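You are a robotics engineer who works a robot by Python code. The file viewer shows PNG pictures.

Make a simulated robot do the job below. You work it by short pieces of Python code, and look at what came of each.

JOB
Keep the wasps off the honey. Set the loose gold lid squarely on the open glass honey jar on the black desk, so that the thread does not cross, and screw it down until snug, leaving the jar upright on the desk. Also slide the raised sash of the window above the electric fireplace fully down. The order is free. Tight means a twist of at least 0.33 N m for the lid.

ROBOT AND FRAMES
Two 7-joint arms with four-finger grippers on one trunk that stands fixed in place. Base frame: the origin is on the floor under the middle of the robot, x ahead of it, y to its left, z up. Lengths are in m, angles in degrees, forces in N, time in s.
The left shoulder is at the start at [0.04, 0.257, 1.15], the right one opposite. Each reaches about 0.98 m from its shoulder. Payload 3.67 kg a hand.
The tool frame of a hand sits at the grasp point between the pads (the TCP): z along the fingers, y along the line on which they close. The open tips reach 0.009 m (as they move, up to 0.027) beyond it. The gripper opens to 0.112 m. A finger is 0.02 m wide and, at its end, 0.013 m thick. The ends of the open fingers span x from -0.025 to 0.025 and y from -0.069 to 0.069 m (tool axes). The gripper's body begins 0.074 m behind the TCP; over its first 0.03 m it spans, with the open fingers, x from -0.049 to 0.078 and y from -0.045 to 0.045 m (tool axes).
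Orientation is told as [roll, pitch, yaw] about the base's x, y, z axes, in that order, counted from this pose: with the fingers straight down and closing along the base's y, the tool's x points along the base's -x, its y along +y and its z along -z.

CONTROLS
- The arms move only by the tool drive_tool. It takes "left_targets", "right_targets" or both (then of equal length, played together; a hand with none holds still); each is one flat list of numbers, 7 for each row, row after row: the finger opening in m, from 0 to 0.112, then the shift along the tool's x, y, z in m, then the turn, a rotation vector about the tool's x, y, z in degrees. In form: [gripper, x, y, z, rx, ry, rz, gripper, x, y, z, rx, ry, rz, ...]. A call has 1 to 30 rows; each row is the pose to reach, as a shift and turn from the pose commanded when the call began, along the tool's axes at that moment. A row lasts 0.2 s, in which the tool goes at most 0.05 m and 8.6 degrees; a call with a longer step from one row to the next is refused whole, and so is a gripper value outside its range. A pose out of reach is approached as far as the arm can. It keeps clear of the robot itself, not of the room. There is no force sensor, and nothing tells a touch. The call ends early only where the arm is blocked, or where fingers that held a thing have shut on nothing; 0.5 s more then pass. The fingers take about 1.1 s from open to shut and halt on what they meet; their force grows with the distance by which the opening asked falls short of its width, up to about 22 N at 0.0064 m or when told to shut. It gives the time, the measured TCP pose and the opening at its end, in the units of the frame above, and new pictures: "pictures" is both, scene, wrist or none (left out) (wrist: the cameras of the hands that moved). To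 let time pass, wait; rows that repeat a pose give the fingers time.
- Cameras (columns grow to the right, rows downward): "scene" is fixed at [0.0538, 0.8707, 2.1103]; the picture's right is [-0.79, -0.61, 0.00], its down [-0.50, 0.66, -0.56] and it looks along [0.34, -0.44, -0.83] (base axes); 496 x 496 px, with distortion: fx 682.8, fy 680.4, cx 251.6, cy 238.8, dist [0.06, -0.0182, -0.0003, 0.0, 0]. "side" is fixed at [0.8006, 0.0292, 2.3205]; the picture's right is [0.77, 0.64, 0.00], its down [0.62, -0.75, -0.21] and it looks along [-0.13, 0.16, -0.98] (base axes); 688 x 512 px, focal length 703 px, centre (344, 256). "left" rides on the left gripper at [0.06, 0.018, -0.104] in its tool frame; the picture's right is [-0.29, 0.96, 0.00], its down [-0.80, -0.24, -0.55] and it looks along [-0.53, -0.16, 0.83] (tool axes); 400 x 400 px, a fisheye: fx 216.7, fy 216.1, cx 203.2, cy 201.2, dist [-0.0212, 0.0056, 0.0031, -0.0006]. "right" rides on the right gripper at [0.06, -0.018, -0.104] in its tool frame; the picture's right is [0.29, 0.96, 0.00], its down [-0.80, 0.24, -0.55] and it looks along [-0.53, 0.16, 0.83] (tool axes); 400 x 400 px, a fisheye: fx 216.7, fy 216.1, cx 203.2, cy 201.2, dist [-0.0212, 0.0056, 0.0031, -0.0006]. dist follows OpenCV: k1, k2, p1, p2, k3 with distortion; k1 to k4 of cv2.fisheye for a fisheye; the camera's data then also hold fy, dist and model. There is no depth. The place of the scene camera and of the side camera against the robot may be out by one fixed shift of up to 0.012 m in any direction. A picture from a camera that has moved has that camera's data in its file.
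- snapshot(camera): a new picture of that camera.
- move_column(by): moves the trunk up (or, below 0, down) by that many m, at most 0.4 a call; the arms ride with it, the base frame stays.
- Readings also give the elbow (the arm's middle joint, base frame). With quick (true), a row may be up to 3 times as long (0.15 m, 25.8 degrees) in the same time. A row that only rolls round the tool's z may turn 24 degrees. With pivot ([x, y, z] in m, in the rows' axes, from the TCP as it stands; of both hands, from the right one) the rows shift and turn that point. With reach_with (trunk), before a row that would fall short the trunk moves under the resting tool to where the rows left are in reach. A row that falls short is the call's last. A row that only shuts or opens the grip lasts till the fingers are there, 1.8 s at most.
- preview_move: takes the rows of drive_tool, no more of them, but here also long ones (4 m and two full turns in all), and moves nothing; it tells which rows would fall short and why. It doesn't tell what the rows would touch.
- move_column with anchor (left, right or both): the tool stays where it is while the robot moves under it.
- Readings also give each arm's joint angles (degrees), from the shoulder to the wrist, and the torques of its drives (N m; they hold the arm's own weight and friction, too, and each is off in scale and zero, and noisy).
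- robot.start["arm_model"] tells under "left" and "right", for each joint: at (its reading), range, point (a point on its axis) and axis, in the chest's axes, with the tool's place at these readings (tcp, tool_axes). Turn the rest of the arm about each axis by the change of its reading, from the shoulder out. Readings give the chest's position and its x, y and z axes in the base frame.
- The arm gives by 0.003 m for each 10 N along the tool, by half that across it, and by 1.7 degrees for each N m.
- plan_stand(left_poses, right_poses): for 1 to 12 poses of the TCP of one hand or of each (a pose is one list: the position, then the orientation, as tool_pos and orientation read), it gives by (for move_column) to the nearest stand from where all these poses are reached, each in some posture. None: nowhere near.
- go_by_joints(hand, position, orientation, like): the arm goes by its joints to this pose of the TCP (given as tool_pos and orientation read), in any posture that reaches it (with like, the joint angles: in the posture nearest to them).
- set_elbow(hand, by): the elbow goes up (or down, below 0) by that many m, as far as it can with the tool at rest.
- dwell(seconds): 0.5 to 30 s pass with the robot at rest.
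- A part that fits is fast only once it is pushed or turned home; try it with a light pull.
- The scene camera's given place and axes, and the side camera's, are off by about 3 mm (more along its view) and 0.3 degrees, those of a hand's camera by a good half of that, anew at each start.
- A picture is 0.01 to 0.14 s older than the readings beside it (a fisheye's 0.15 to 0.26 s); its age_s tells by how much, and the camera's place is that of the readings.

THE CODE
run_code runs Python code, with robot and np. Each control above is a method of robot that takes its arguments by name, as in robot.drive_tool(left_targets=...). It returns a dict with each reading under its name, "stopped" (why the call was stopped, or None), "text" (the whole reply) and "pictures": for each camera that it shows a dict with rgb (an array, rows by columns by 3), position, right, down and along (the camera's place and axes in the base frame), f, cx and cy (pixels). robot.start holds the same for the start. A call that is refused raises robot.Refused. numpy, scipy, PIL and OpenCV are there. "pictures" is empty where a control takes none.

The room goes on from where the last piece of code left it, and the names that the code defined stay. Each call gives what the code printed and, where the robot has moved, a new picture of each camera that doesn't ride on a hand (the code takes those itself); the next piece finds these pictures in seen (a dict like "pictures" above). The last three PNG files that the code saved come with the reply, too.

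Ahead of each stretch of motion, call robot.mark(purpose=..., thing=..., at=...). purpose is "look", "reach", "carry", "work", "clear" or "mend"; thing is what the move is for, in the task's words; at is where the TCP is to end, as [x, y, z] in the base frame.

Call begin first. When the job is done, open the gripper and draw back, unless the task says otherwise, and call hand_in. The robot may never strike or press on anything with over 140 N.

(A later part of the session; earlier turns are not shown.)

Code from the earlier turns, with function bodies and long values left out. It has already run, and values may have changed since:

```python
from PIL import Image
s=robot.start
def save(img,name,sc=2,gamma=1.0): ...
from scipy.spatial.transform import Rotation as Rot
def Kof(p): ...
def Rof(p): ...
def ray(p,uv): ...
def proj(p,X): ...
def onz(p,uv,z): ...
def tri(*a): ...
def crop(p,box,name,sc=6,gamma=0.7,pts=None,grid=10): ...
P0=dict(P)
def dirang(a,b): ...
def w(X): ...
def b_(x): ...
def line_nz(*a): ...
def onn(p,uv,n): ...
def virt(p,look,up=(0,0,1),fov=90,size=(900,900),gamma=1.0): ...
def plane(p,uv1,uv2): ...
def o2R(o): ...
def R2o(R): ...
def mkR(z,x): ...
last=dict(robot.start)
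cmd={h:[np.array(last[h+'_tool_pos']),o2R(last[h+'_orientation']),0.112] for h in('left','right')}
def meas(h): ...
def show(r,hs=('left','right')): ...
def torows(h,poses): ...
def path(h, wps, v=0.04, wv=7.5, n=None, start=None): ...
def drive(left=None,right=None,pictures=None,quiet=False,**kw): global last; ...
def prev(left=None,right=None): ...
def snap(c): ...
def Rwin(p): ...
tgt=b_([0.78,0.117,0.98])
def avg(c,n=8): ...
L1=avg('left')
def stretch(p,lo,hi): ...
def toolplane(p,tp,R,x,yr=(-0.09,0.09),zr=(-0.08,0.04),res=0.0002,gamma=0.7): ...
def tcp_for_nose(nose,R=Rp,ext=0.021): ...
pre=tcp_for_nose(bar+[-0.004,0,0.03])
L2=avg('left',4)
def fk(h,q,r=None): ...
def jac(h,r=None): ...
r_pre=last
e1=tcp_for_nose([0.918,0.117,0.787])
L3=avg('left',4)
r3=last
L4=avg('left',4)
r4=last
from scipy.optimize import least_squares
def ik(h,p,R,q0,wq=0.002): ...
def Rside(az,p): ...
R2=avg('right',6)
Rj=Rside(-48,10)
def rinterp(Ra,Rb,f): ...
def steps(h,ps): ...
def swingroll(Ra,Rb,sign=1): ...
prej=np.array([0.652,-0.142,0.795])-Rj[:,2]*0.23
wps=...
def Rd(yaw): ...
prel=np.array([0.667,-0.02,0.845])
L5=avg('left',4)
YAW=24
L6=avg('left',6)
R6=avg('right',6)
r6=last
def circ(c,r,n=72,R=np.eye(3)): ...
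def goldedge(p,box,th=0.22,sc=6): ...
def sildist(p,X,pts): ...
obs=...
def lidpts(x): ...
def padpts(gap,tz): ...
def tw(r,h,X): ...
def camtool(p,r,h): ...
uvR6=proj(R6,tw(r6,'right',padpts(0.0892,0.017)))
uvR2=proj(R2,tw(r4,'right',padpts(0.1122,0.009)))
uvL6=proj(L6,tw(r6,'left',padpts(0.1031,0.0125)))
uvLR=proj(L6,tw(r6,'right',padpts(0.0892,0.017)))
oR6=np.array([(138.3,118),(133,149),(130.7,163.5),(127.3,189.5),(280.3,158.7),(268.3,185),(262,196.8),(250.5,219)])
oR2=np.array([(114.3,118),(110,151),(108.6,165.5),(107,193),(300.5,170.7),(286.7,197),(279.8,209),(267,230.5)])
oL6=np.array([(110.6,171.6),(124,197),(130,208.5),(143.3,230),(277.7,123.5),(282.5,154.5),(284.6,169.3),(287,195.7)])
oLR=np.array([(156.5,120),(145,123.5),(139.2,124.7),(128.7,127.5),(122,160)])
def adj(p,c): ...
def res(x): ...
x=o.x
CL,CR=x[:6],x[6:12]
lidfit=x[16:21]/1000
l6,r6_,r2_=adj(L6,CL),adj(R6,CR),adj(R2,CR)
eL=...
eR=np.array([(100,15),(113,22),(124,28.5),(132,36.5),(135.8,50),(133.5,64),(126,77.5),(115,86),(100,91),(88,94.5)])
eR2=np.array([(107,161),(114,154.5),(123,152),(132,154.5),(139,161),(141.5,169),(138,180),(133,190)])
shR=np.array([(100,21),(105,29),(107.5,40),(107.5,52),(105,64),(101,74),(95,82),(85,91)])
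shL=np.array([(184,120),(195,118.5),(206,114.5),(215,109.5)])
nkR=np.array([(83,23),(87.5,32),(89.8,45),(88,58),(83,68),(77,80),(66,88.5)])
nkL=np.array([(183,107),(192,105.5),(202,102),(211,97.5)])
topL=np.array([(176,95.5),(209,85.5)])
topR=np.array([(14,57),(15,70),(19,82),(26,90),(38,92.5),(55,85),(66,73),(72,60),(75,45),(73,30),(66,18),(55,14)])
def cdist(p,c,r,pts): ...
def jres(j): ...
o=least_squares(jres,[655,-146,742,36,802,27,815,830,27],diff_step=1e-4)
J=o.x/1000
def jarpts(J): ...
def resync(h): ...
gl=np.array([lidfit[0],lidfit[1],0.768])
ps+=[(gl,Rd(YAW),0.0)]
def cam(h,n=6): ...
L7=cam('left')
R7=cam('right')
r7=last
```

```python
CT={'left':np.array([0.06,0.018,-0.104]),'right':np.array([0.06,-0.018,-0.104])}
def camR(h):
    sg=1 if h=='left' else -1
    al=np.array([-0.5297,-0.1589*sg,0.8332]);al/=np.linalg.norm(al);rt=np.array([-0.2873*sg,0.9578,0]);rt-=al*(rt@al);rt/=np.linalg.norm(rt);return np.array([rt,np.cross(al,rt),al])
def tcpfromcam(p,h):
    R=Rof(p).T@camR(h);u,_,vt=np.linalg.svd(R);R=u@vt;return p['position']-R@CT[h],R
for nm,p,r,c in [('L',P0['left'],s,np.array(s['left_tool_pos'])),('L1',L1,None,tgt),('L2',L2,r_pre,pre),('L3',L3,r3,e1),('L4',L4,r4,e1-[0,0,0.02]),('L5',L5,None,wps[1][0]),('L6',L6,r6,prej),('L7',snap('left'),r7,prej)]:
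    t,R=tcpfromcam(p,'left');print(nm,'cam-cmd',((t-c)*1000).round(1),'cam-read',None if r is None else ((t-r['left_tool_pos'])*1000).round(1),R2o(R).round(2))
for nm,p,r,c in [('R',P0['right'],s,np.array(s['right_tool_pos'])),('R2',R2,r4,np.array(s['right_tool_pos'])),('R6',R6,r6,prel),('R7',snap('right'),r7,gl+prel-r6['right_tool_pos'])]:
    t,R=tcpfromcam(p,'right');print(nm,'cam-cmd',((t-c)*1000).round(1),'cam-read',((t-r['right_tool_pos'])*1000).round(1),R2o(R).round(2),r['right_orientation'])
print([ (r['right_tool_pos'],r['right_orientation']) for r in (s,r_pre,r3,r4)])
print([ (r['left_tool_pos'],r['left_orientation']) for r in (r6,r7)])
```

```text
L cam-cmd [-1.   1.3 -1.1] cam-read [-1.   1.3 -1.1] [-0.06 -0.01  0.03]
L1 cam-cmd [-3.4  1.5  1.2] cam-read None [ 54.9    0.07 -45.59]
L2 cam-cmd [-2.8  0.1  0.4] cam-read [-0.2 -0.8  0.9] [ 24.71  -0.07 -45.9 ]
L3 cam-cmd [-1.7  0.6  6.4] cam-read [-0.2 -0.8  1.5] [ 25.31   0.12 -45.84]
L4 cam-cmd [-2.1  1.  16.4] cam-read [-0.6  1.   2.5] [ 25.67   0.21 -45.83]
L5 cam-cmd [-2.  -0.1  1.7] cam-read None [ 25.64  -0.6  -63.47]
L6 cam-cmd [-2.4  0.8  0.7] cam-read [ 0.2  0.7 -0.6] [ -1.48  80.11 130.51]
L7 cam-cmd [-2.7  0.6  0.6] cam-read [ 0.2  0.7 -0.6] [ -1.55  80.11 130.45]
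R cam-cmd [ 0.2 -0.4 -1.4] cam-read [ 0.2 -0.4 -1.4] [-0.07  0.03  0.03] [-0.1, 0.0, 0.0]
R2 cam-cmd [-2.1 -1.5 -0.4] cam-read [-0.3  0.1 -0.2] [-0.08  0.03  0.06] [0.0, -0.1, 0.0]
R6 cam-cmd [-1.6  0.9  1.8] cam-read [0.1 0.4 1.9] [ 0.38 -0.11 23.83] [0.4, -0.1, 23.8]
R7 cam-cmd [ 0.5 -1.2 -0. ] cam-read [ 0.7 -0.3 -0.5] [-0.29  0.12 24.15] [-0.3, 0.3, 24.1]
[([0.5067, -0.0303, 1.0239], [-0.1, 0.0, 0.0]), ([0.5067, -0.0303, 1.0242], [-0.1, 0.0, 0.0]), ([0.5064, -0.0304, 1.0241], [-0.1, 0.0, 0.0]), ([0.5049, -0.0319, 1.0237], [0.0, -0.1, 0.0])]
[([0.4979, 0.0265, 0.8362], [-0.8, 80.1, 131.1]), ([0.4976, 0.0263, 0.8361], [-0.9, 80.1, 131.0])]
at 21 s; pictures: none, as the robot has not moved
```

```python
jc=np.array([J[0],J[1],0.785])
gj=jc-Rj[:,2]*0.004
hov=np.array([J[0]-0.001,J[1]+0.001,0.888])
psR=path('right',[(gl+[0,0,0.05],Rd(YAW),0.0),(gl+[-0.002,-0.025,0.112],Rd(YAW),0.0),(gl+[-0.007,-0.075,0.126],Rd(YAW),0.0),(hov,Rd(YAW),0.0)],v=0.022)
psL=path('left',[(gj-Rj[:,2]*0.09,Rj,0.105),(gj,Rj,0.1)],v=0.024)
print(len(psR),len(psL))
k=6
psL2=[tuple(cmd['left'])]*k+psL
psR2=psR+[psR[-1]]*(len(psL2)-len(psR))
r=prev(left=psL2+[psL2[-1]]*5,right=psR2+[(hov-[0,0,0.04],Rd(YAW-a),0) for a in (0,80,160,240,320)])
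```

```text
13 13
right hand would fall short: row 23, 24 (row 23: joint 7 at its end (1 is at the shoulder); short by 0.0 m and 107.0 degrees; another posture of the arm reaches the last pose; with reach_with the robot looks for a place from which the rows are in reach)
at 21 s; pictures: scene, side
```

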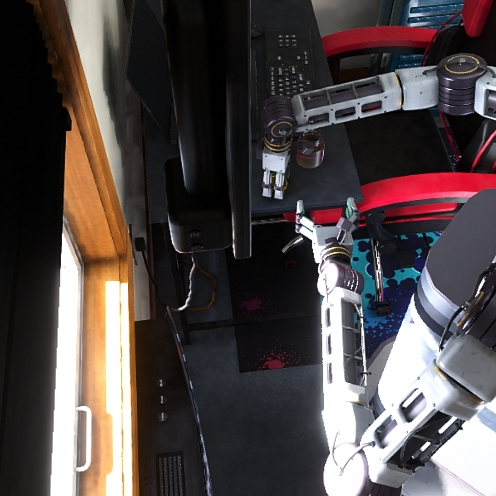

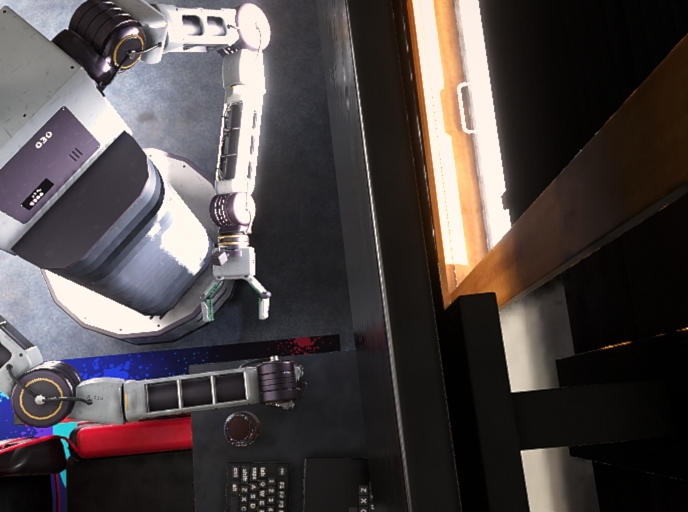

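```python
def torows(h,poses):
    p0,Rc,_=cmd[h];out=[];pv=np.zeros(3)
    for p,R,g in poses:
        rv=Rot.from_matrix(Rc.T@R).as_rotvec(degrees=True);m=np.linalg.norm(rv)
        if m>1e-6:
            alt=rv*(m-360)/m
            if np.linalg.norm(alt-pv)<np.linalg.norm(rv-pv): rv=alt
        pv=rv
        out+=[float(g)]+list(map(float,Rc.T@(p-p0)))+list(map(float,rv))
    return out
robot.mark(purpose='carry',thing='gold lid to above the honey jar, while the left hand comes round the jar',at=list(map(float,hov)))
r=drive(left=psL2,right=psR2)
L8=cam('left');R8=cam('right');r8=last
crop(L8,(0,0,400,400),'a.png',3,pts=proj(L8,jarpts(J)),grid=20)
crop(R8,(0,0,400,400),'b.png',3,pts=proj(R8,jarpts(J)),grid=20)
```

```text
t 26.3 stopped None chest [0.0067, -0.0007, 1.149]
left [0.656, -0.1479, 0.7862] w [ 0.3642 -0.5653  0.7862] [0.2, 79.9, 132.2] gap 0.1001 err mm [-0.7 -0.8  0.5]
   q [34.5, 14.9, -61.3, 80.4, 5.0, -8.4, -147.9] tau [18.36, -3.18, 12.28, 14.02, 0.15, 1.43, 0.03] elbow [0.2474, 0.3209, 0.871]
right [0.6588, -0.1517, 0.8883] w [ 0.3636 -0.57    0.8883] [-0.3, 0.3, 24.1] gap 0.0578 err mm [ 0.4 -2.7  0.3]
   q [81.7, 31.9, -82.6, 78.6, -97.9, 91.6, -157.9] tau [27.59, -0.3, 13.13, 0.07, 0.21, 0.24, 0.16] elbow [0.353, -0.4155, 1.1073]
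at 26 s; pictures: scene, side, a.png, b.png
```

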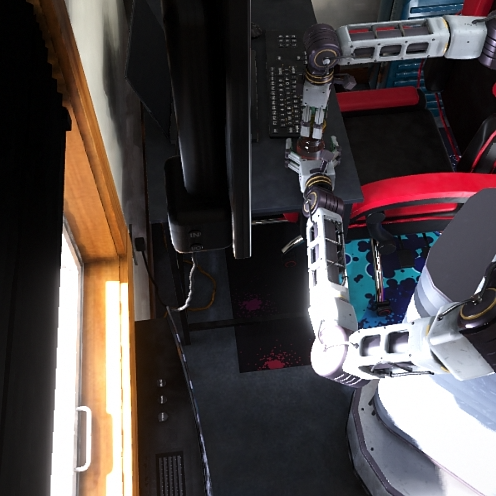

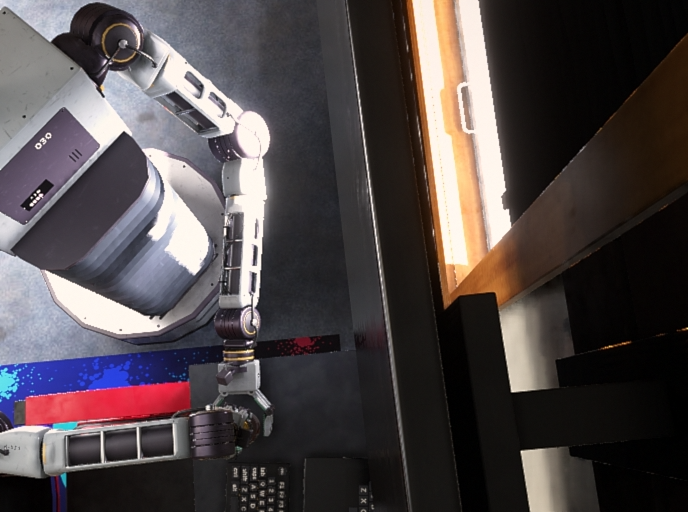

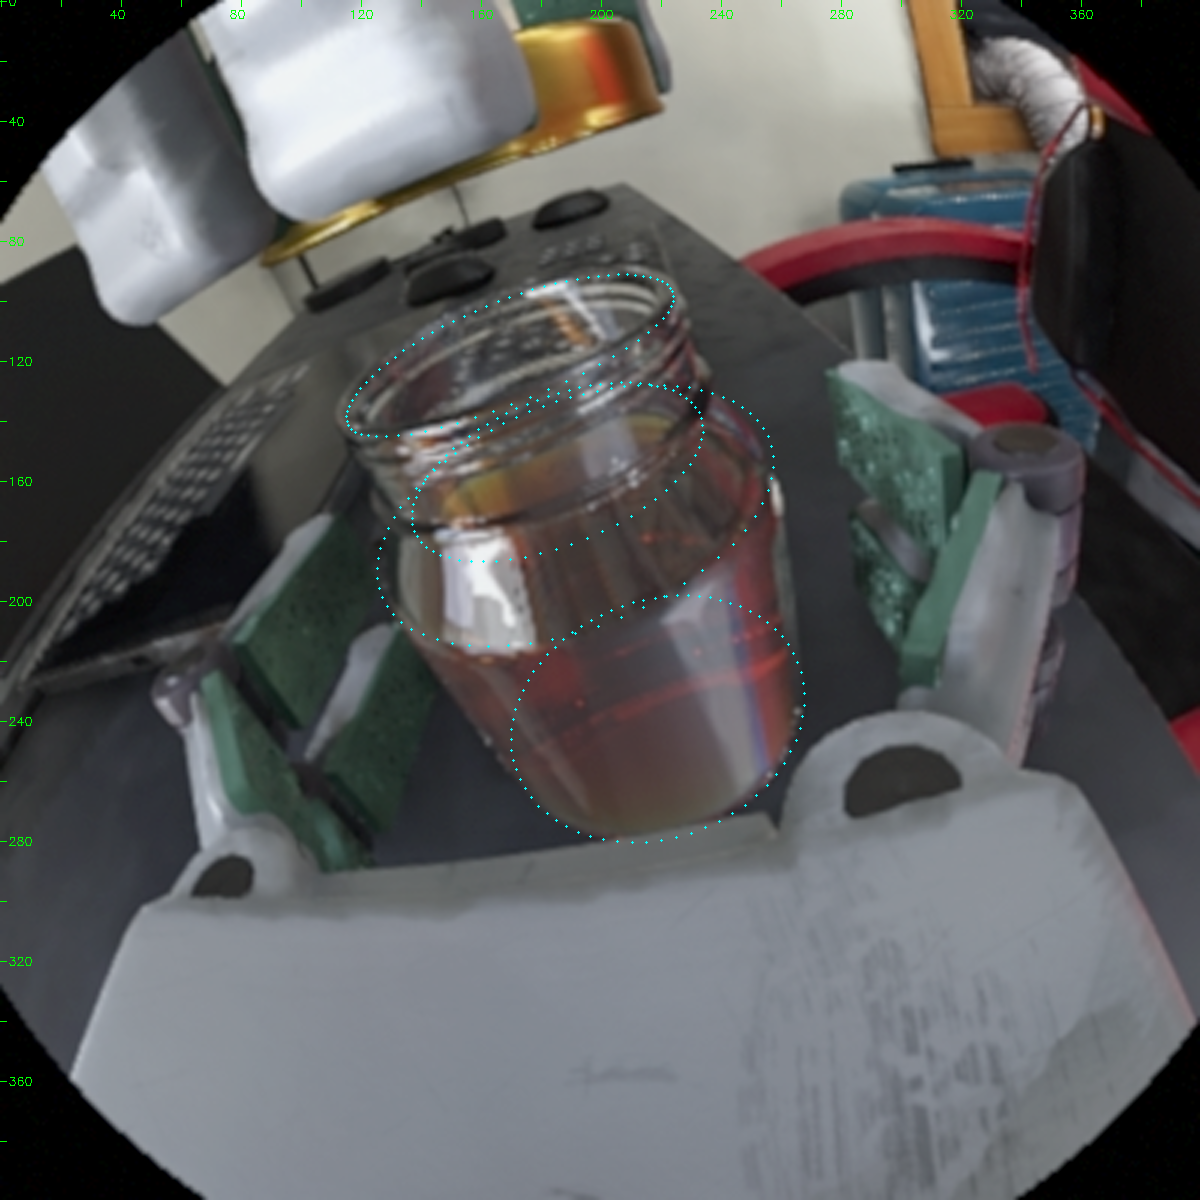

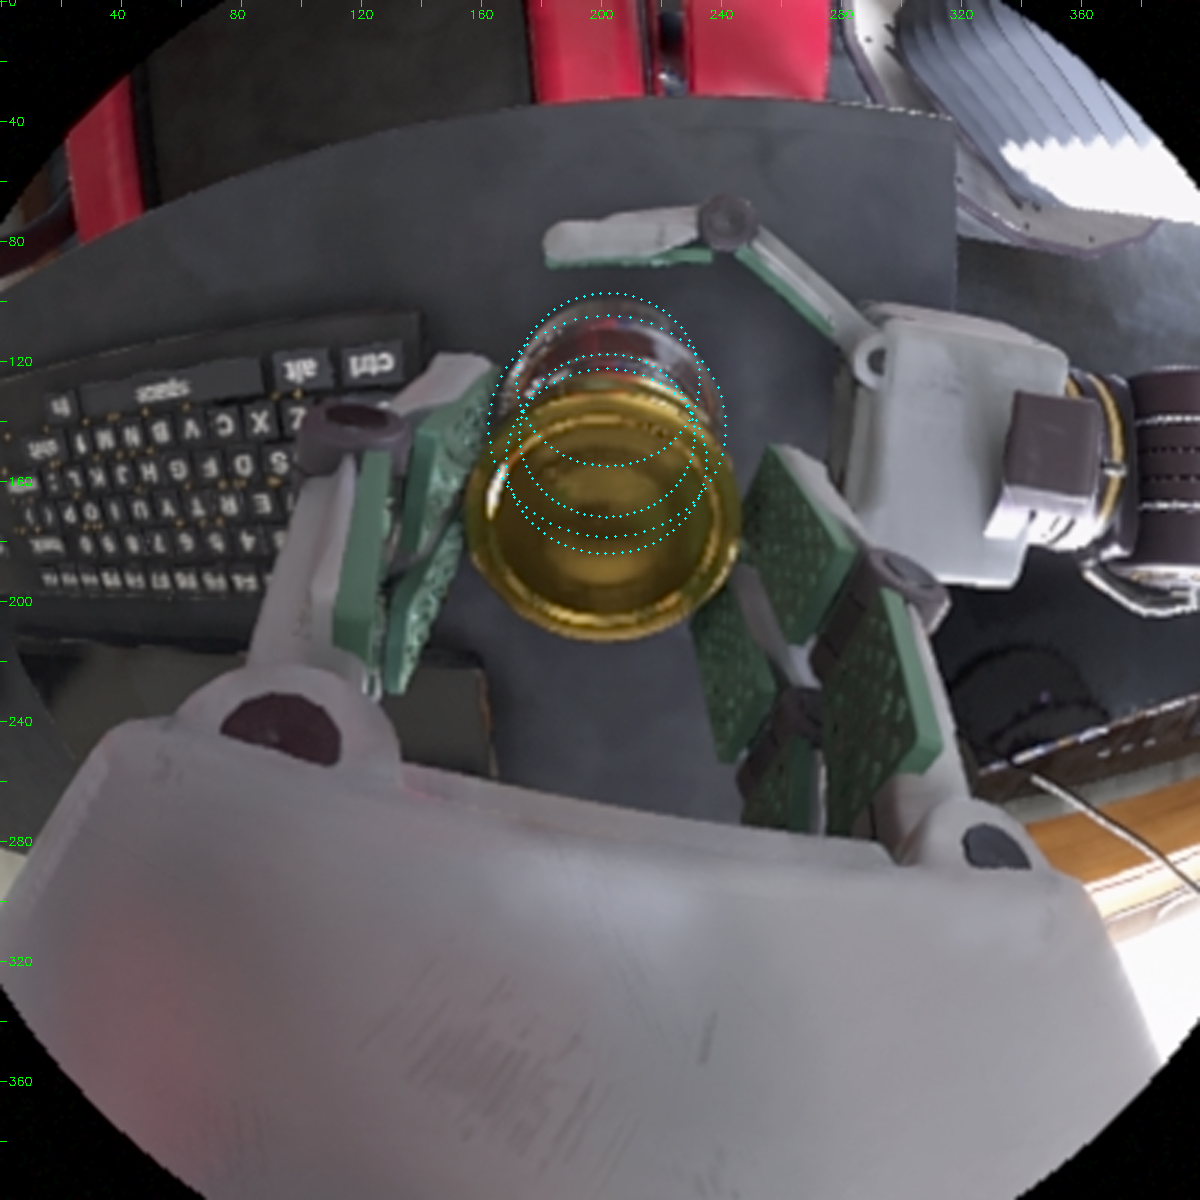

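```python
robot.mark(purpose='reach',thing='honey jar, held so that it cannot turn',at=list(map(float,gj)))
r=drive(left=[(gj,Rj,0.0)])
L9=cam('left',10);R9=cam('right',10);r9=last
crop(L9,(70,0,280,230),'a.png',5,pts=None)
crop(R9,(140,80,270,225),'b.png',8,pts=None)
v=virt(L9,[np.cos(np.radians(-38)),np.sin(np.radians(-38)),0],fov=75,size=(1100,1100),gamma=0.7);Image.fromarray(v['rgb']).save('c.png')
```

```text
t 27.4 stopped None chest [0.0066, -0.0008, 1.149]
left [0.6558, -0.148, 0.7857] w [ 0.364  -0.5652  0.7857] [0.2, 79.8, 132.1] gap 0.0687 err mm [-0.9 -0.9  0. ]
   q [34.6, 14.9, -61.4, 80.4, 5.0, -8.5, -147.8] tau [19.72, -2.98, 13.72, 14.18, 0.12, 1.78, 0.05] elbow [0.2512, 0.3175, 0.875]
at 27 s; pictures: scene, side, a.png, b.png, c.png
```

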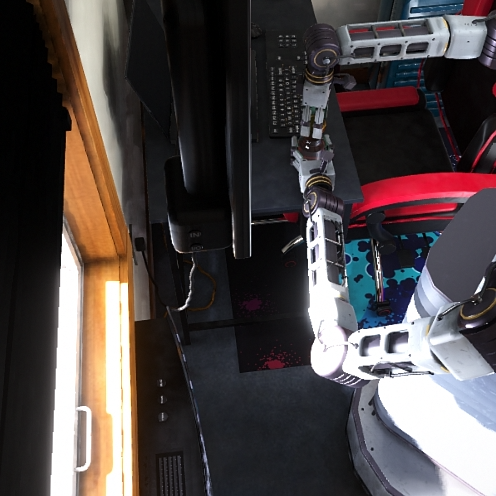

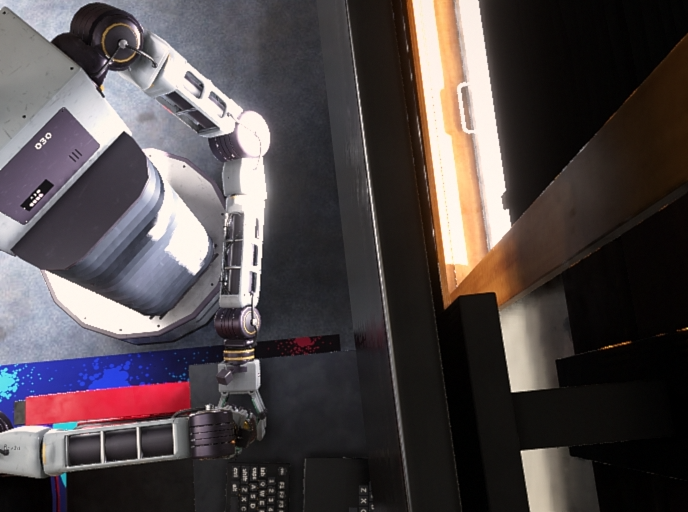

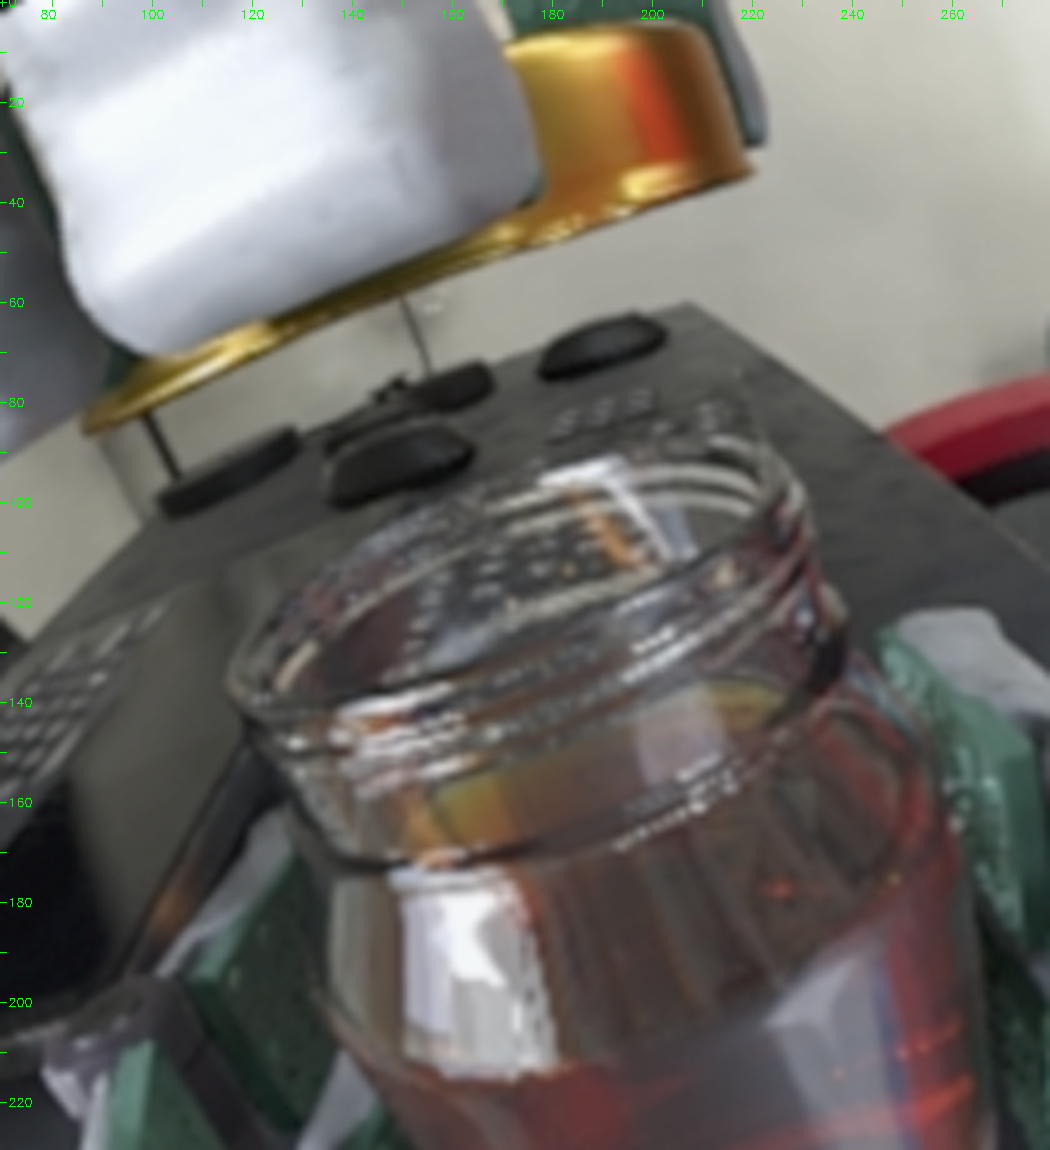

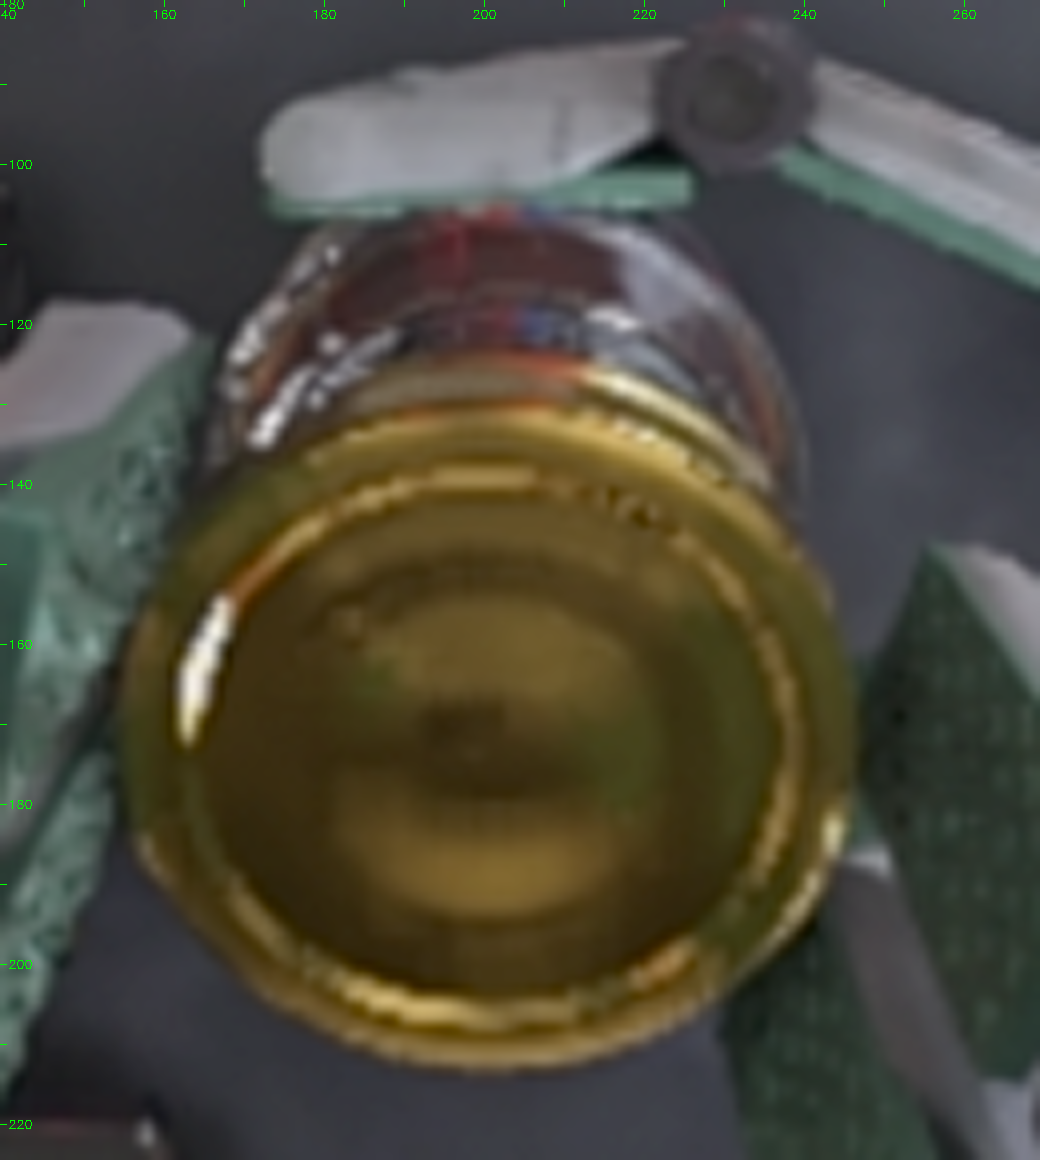

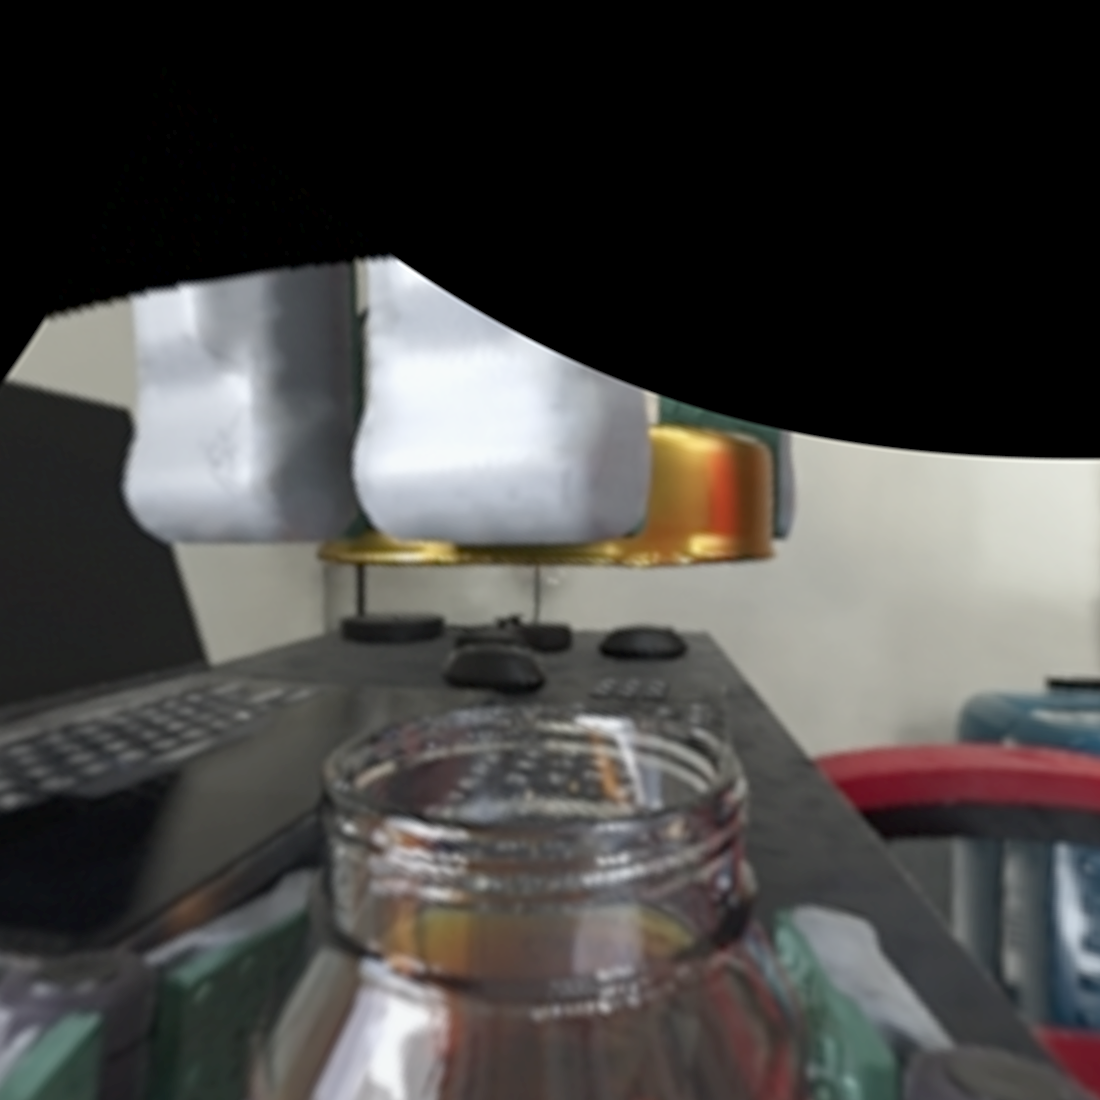

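```python
lidL=np.array([(86,86),(100,82),(120,72.5),(150,59.3),(180,48),(205,39.5),(220.5,34)])
lidLside=np.array([(212,12),(215,20),(217.5,28)]);lidLtop=np.array([(175,7),(190,5),(203,4.5)])
lidR=np.array([(154.6,167),(156.3,183),(164,196),(176,206),(188,211.5),(202,213.3),(216,210.8),(229,204.5),(239,195.5),(245,183),(246.8,170),(244.5,157),(238,144.5),(228,133),(214,125),(200,123.3),(186,126),(172,135),(162,147)])
def lid2(x):
    cx,cy,zb,r,h,rb,ax,ay=x;R=Rot.from_rotvec([ax,ay,0],degrees=True).as_matrix();c=np.array([cx,cy,zb])/1000;up=R[:,2]
    return np.r_[circ(c+up*0.0005,rb/1000,R=R),circ(c,rb/1000-0.0005,R=R),circ(c+up*(h/1000-0.0015),r/1000,R=R),circ(c+up*h/1000,r/1000-0.0015,R=R)]
def lres(x):
    X=lid2(x);return np.r_[sildist(L9,X,np.r_[lidL,lidLside[:1],lidLtop]),sildist(R9,X,lidR),(x[5]-x[3]-0.5)]
o=least_squares(lres,[659,-151,862,29,14,29.5,0,0]);print('lid',o.x.round(2),np.std(o.fun));LX=o.x
tR,RR=tcpfromcam(snap('right'),'right');print(tR,R2o(RR),last['right_tool_pos'])
# jar
bodyL=np.array([(133,203),(141,216),(152,232),(164,250),(261,165),(263.5,185),(266,210)])
shL=np.array([(135,205),(145,211.5),(160,215.5),(178,214.5),(200,208.5),(220,199.5),(238,187),(252,172)])
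nbL=np.array([(136,171.5),(147,173.5),(162,173),(176,171),(193,167.5),(210,160.5),(222,152),(232,141),(238,131)])
rimL=np.array([(115,135),(119,127),(130,116),(145,106),(160,99),(178,93),(195,89.5),(212,87),(222,89)])
bodyR=np.array([(165,135),(167,124),(172,115),(178,109),(222,107.5),(231,115),(237,124),(240,138)])
def jr(x):
    cx,cy,rb,zs,rn,zn,rt,zt=np.array(x[:8])/1000;R=Rot.from_rotvec([x[8],x[9],0],degrees=True).as_matrix()
    c=lambda z:np.array([cx,cy,0.83])+R[:,2]*(z-0.83)
    body=np.r_[circ(c(0.746),rb,R=R),circ(c(zs),rb,R=R)]
    return body,circ(c(zs),rb,R=R),circ(c(zn),rn,R=R),circ(c(zt),rt,R=R)
def jres2(x):
    body,sh,nb,rim=jr(x)
    return np.r_[sildist(L9,body,bodyL),sildist(L9,sh,shL),sildist(L9,nb,nbL),0.5*sildist(L9,rim,rimL),sildist(R9,body,bodyR),(x[2]-35)*1.0,x[8],x[9]]
o=least_squares(jres2,[659,-150,35,805,28,819,27,836,0,0]);print('jar',o.x.round(2),np.std(o.fun));JX=o.x
pts=np.r_[np.vstack(jr(JX)),lid2(LX)[:72],lid2(LX)[144:216]]
crop(L9,(70,0,280,270),'a.png',5,pts=proj(L9,pts))
crop(R9,(140,80,270,225),'b.png',8,pts=proj(R9,pts))
```

```text
lid [ 657.75 -151.75  861.84   28.98   13.38   29.27   -0.25   -1.12] 0.7428065934721307
[ 0.658  -0.151   0.8898] [-0.209   0.1268 24.1171] [0.6587, -0.1517, 0.8886]
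jar [ 657.89 -151.11   35.62  805.36   27.29  819.04   26.81  835.17    0.78
   -1.06] 0.9008009928464006
at 27 s; pictures: a.png, b.png
```

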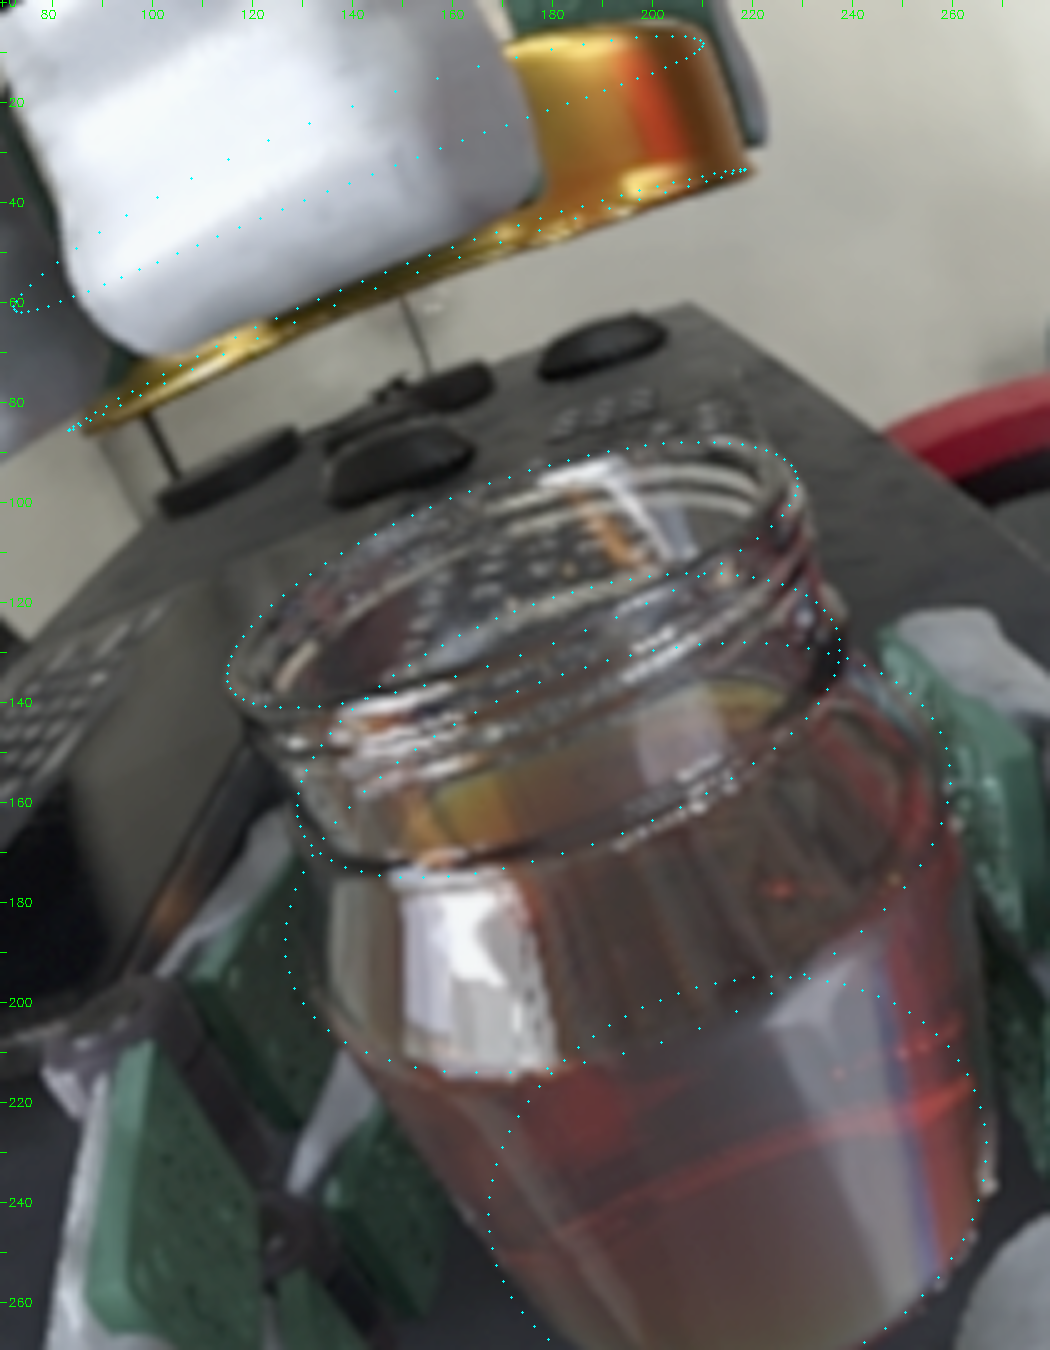

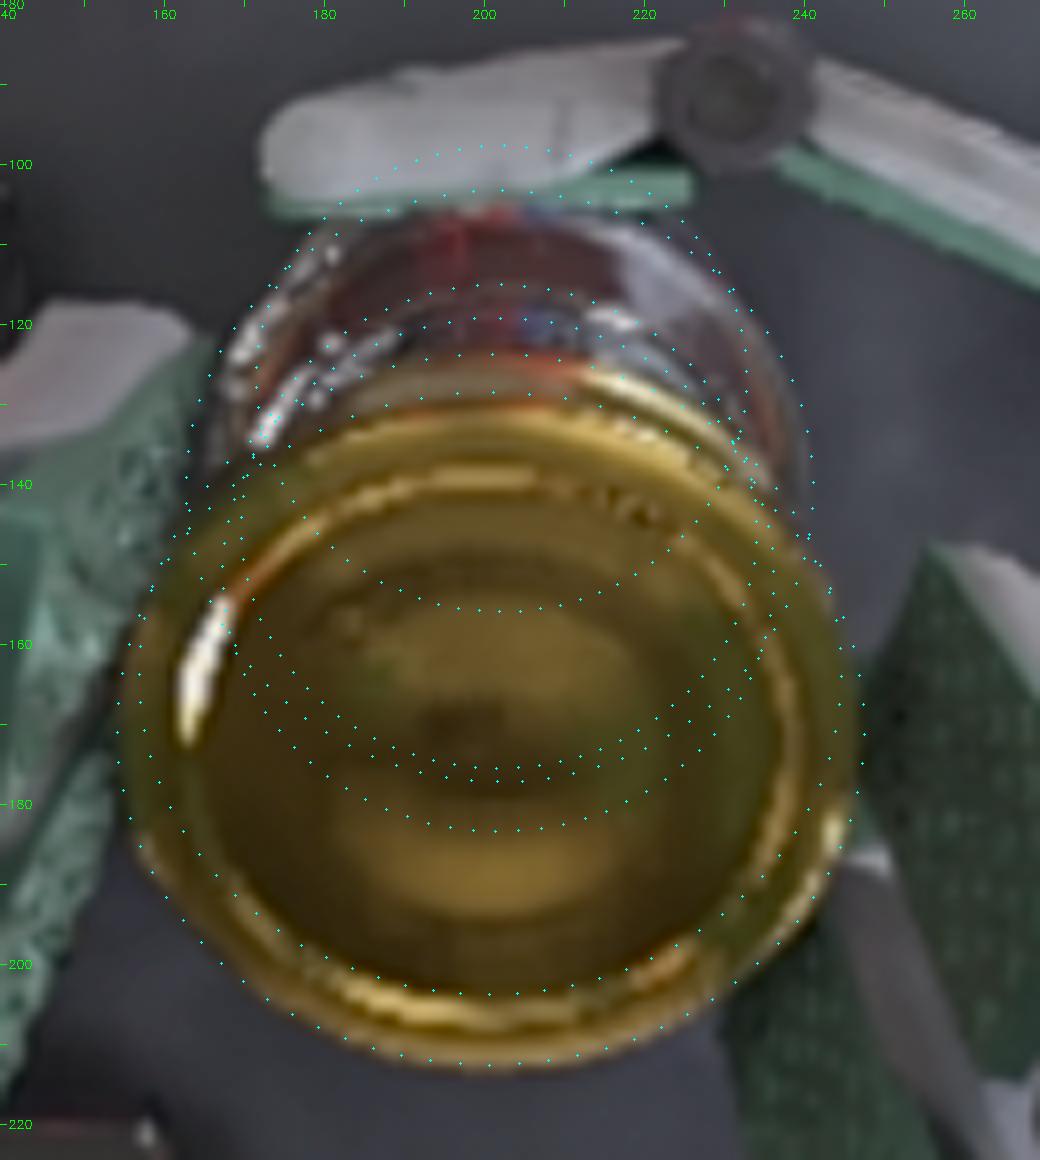

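```python
base=hov+[0.0006,0.0009,0]
Rl=o2R([0.15,-0.1,YAW])
ps=[(base-[0,0,d],Rl,0.0) for d in (0.004,0.011,0.018,0.023,0.026,0.0285,0.0305)]
robot.mark(purpose='carry',thing='gold lid, set squarely on the honey jar',at=list(map(float,base-[0,0,0.037])))
r=drive(right=ps)
def side_view(name=None):
    p=cam('left',4);v=virt(p,[np.cos(np.radians(-38)),np.sin(np.radians(-38)),0],fov=75,size=(1100,1100),gamma=0.7)
    im=v['rgb'][450:1100,150:950].copy()
    if name: Image.fromarray(im).save(name)
    return p,im
def rstate():
    t,R=tcpfromcam(snap('right'),'right');tl,Rl_=tcpfromcam(snap('left'),'left')
    print('R cam-cmd mm',((t-cmd['right'][0])*1000).round(1),'z',t[2].round(4),'rot err',Rot.from_matrix(R@cmd['right'][1].T).as_rotvec(degrees=True).round(2),'| L',((tl-cmd['left'][0])*1000).round(1),Rot.from_matrix(Rl_@cmd['left'][1].T).as_rotvec(degrees=True).round(2),last['left_joint torques'])
rstate();L10,im10=side_view('a.png');R10=cam('right',4);crop(R10,(130,70,280,230),'b.png',6)
```

```text
t 29.0 stopped None chest [0.0056, 0.0002, 1.1481]
right [0.6615, -0.1495, 0.8637] w [ 0.367  -0.5703  0.8637] [-0.1, 0.3, 24.1] gap 0.0578 err mm [ 2.5 -1.4  6.2]
   q [80.0, 31.1, -83.3, 76.9, -98.7, 89.5, -158.8] tau [21.52, -0.56, 9.68, -0.04, -0.11, -0.55, 0.22] elbow [0.3539, -0.4105, 1.0978]
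R cam-cmd mm [ 2.6 -0.5  7.5] z 0.865 rot err [-0.27  0.24  0.23] | L [-0.3 -0.5 -1.4] [0.17 0.11 0.02] [19.53, -4.92, 11.89, 15.87, 0.07, 2.11, 0.0]
at 29 s; pictures: scene, side, a.png, b.png
```

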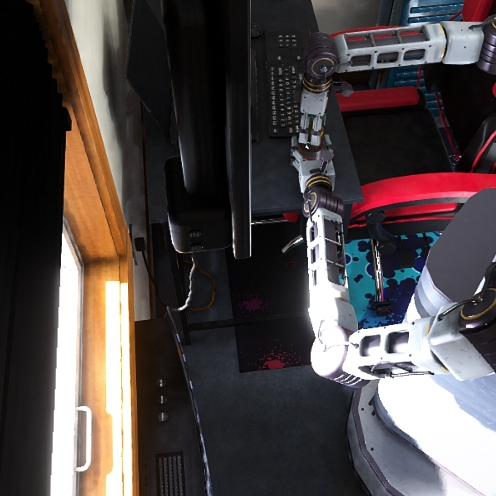

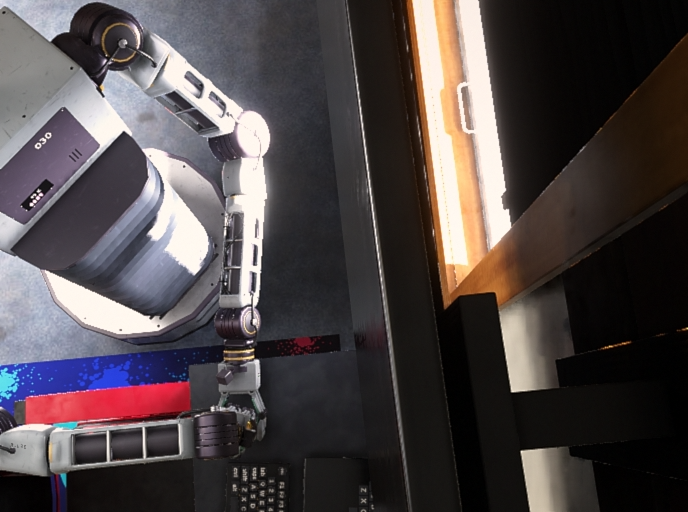

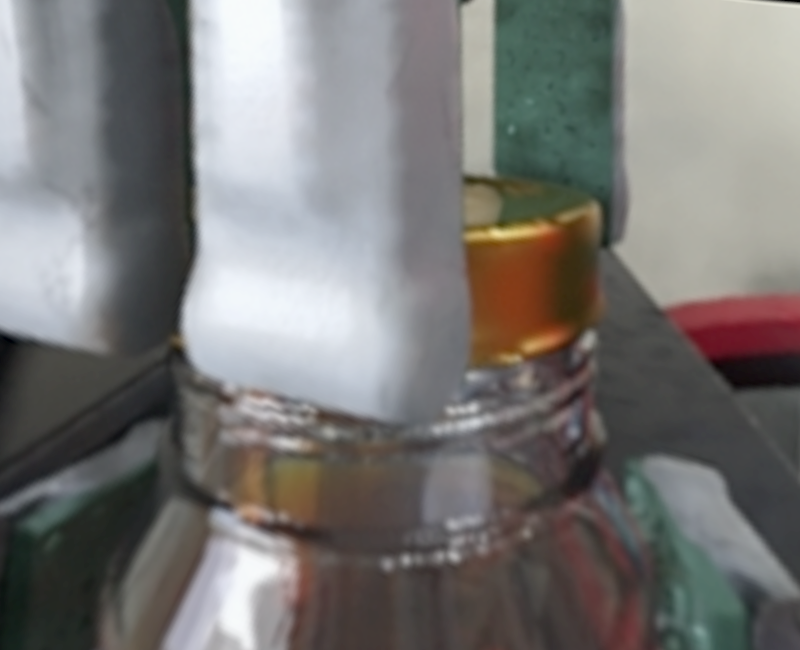

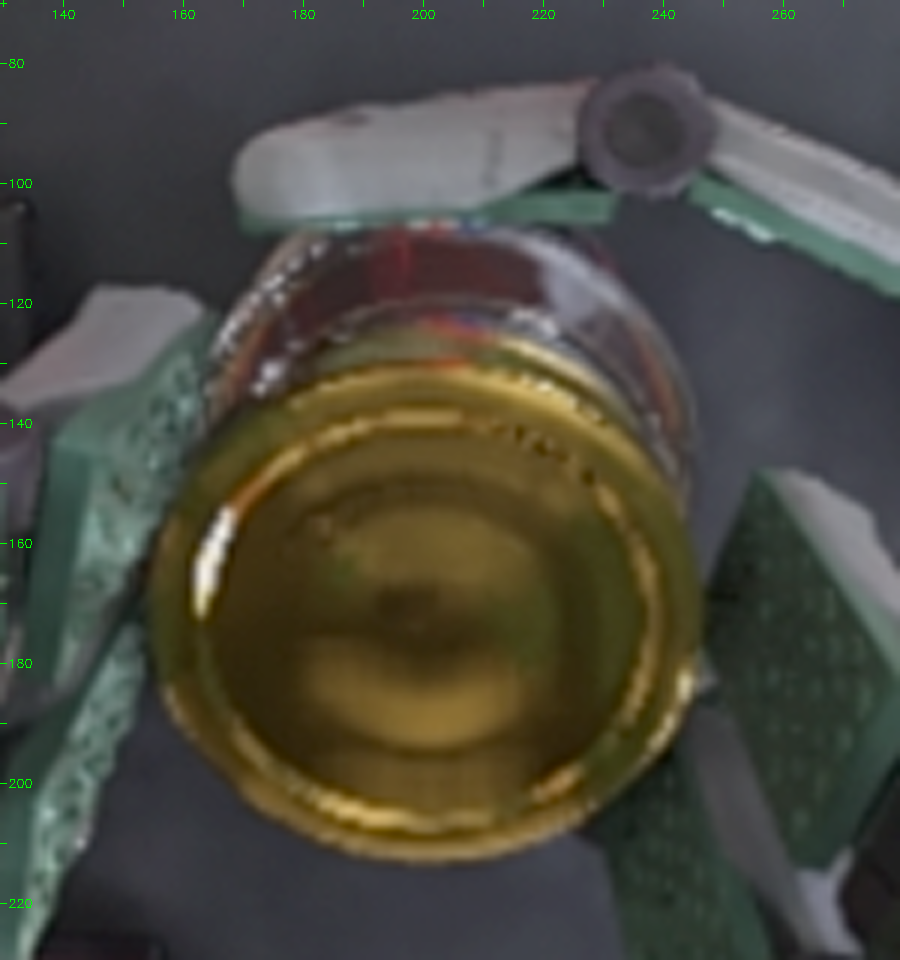

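```python
L10=cam('left',10);R10=cam('right',10);r10=last
t10,RR10=tcpfromcam(snap('right'),'right')
def lidnow(t,R,X=None):
    X=lid2(LX) if X is None else X
    return (X-tR)@RR@R.T+t
print('lid centre by right hand',lidnow(t10,RR10,LX[:3]/1000))
print('left cam shift',(L10['position']-L9['position'])*1000,Rot.from_matrix(Rof(L10).T@Rof(L9)).as_rotvec(degrees=True))
Xl=lidnow(t10,RR10)
pts=np.r_[np.vstack(jr(JX))[72:],Xl[:72],Xl[144:216]]
Image.fromarray(np.hstack([crop(L9,(105,60,265,220),None,6),crop(L10,(105,60,265,220),None,6)])).save('a.png')
crop(L10,(95,50,275,230),'b.png',6,pts=proj(L10,pts))
crop(R10,(140,80,270,225),'c.png',8,pts=proj(R10,pts))
```

```text
lid centre by right hand [ 0.6613 -0.1493  0.837 ]
left cam shift [0.0015 0.1    0.0017] [-0.0422 -0.0005  0.0428]
at 29 s; pictures: a.png, b.png, c.png
```

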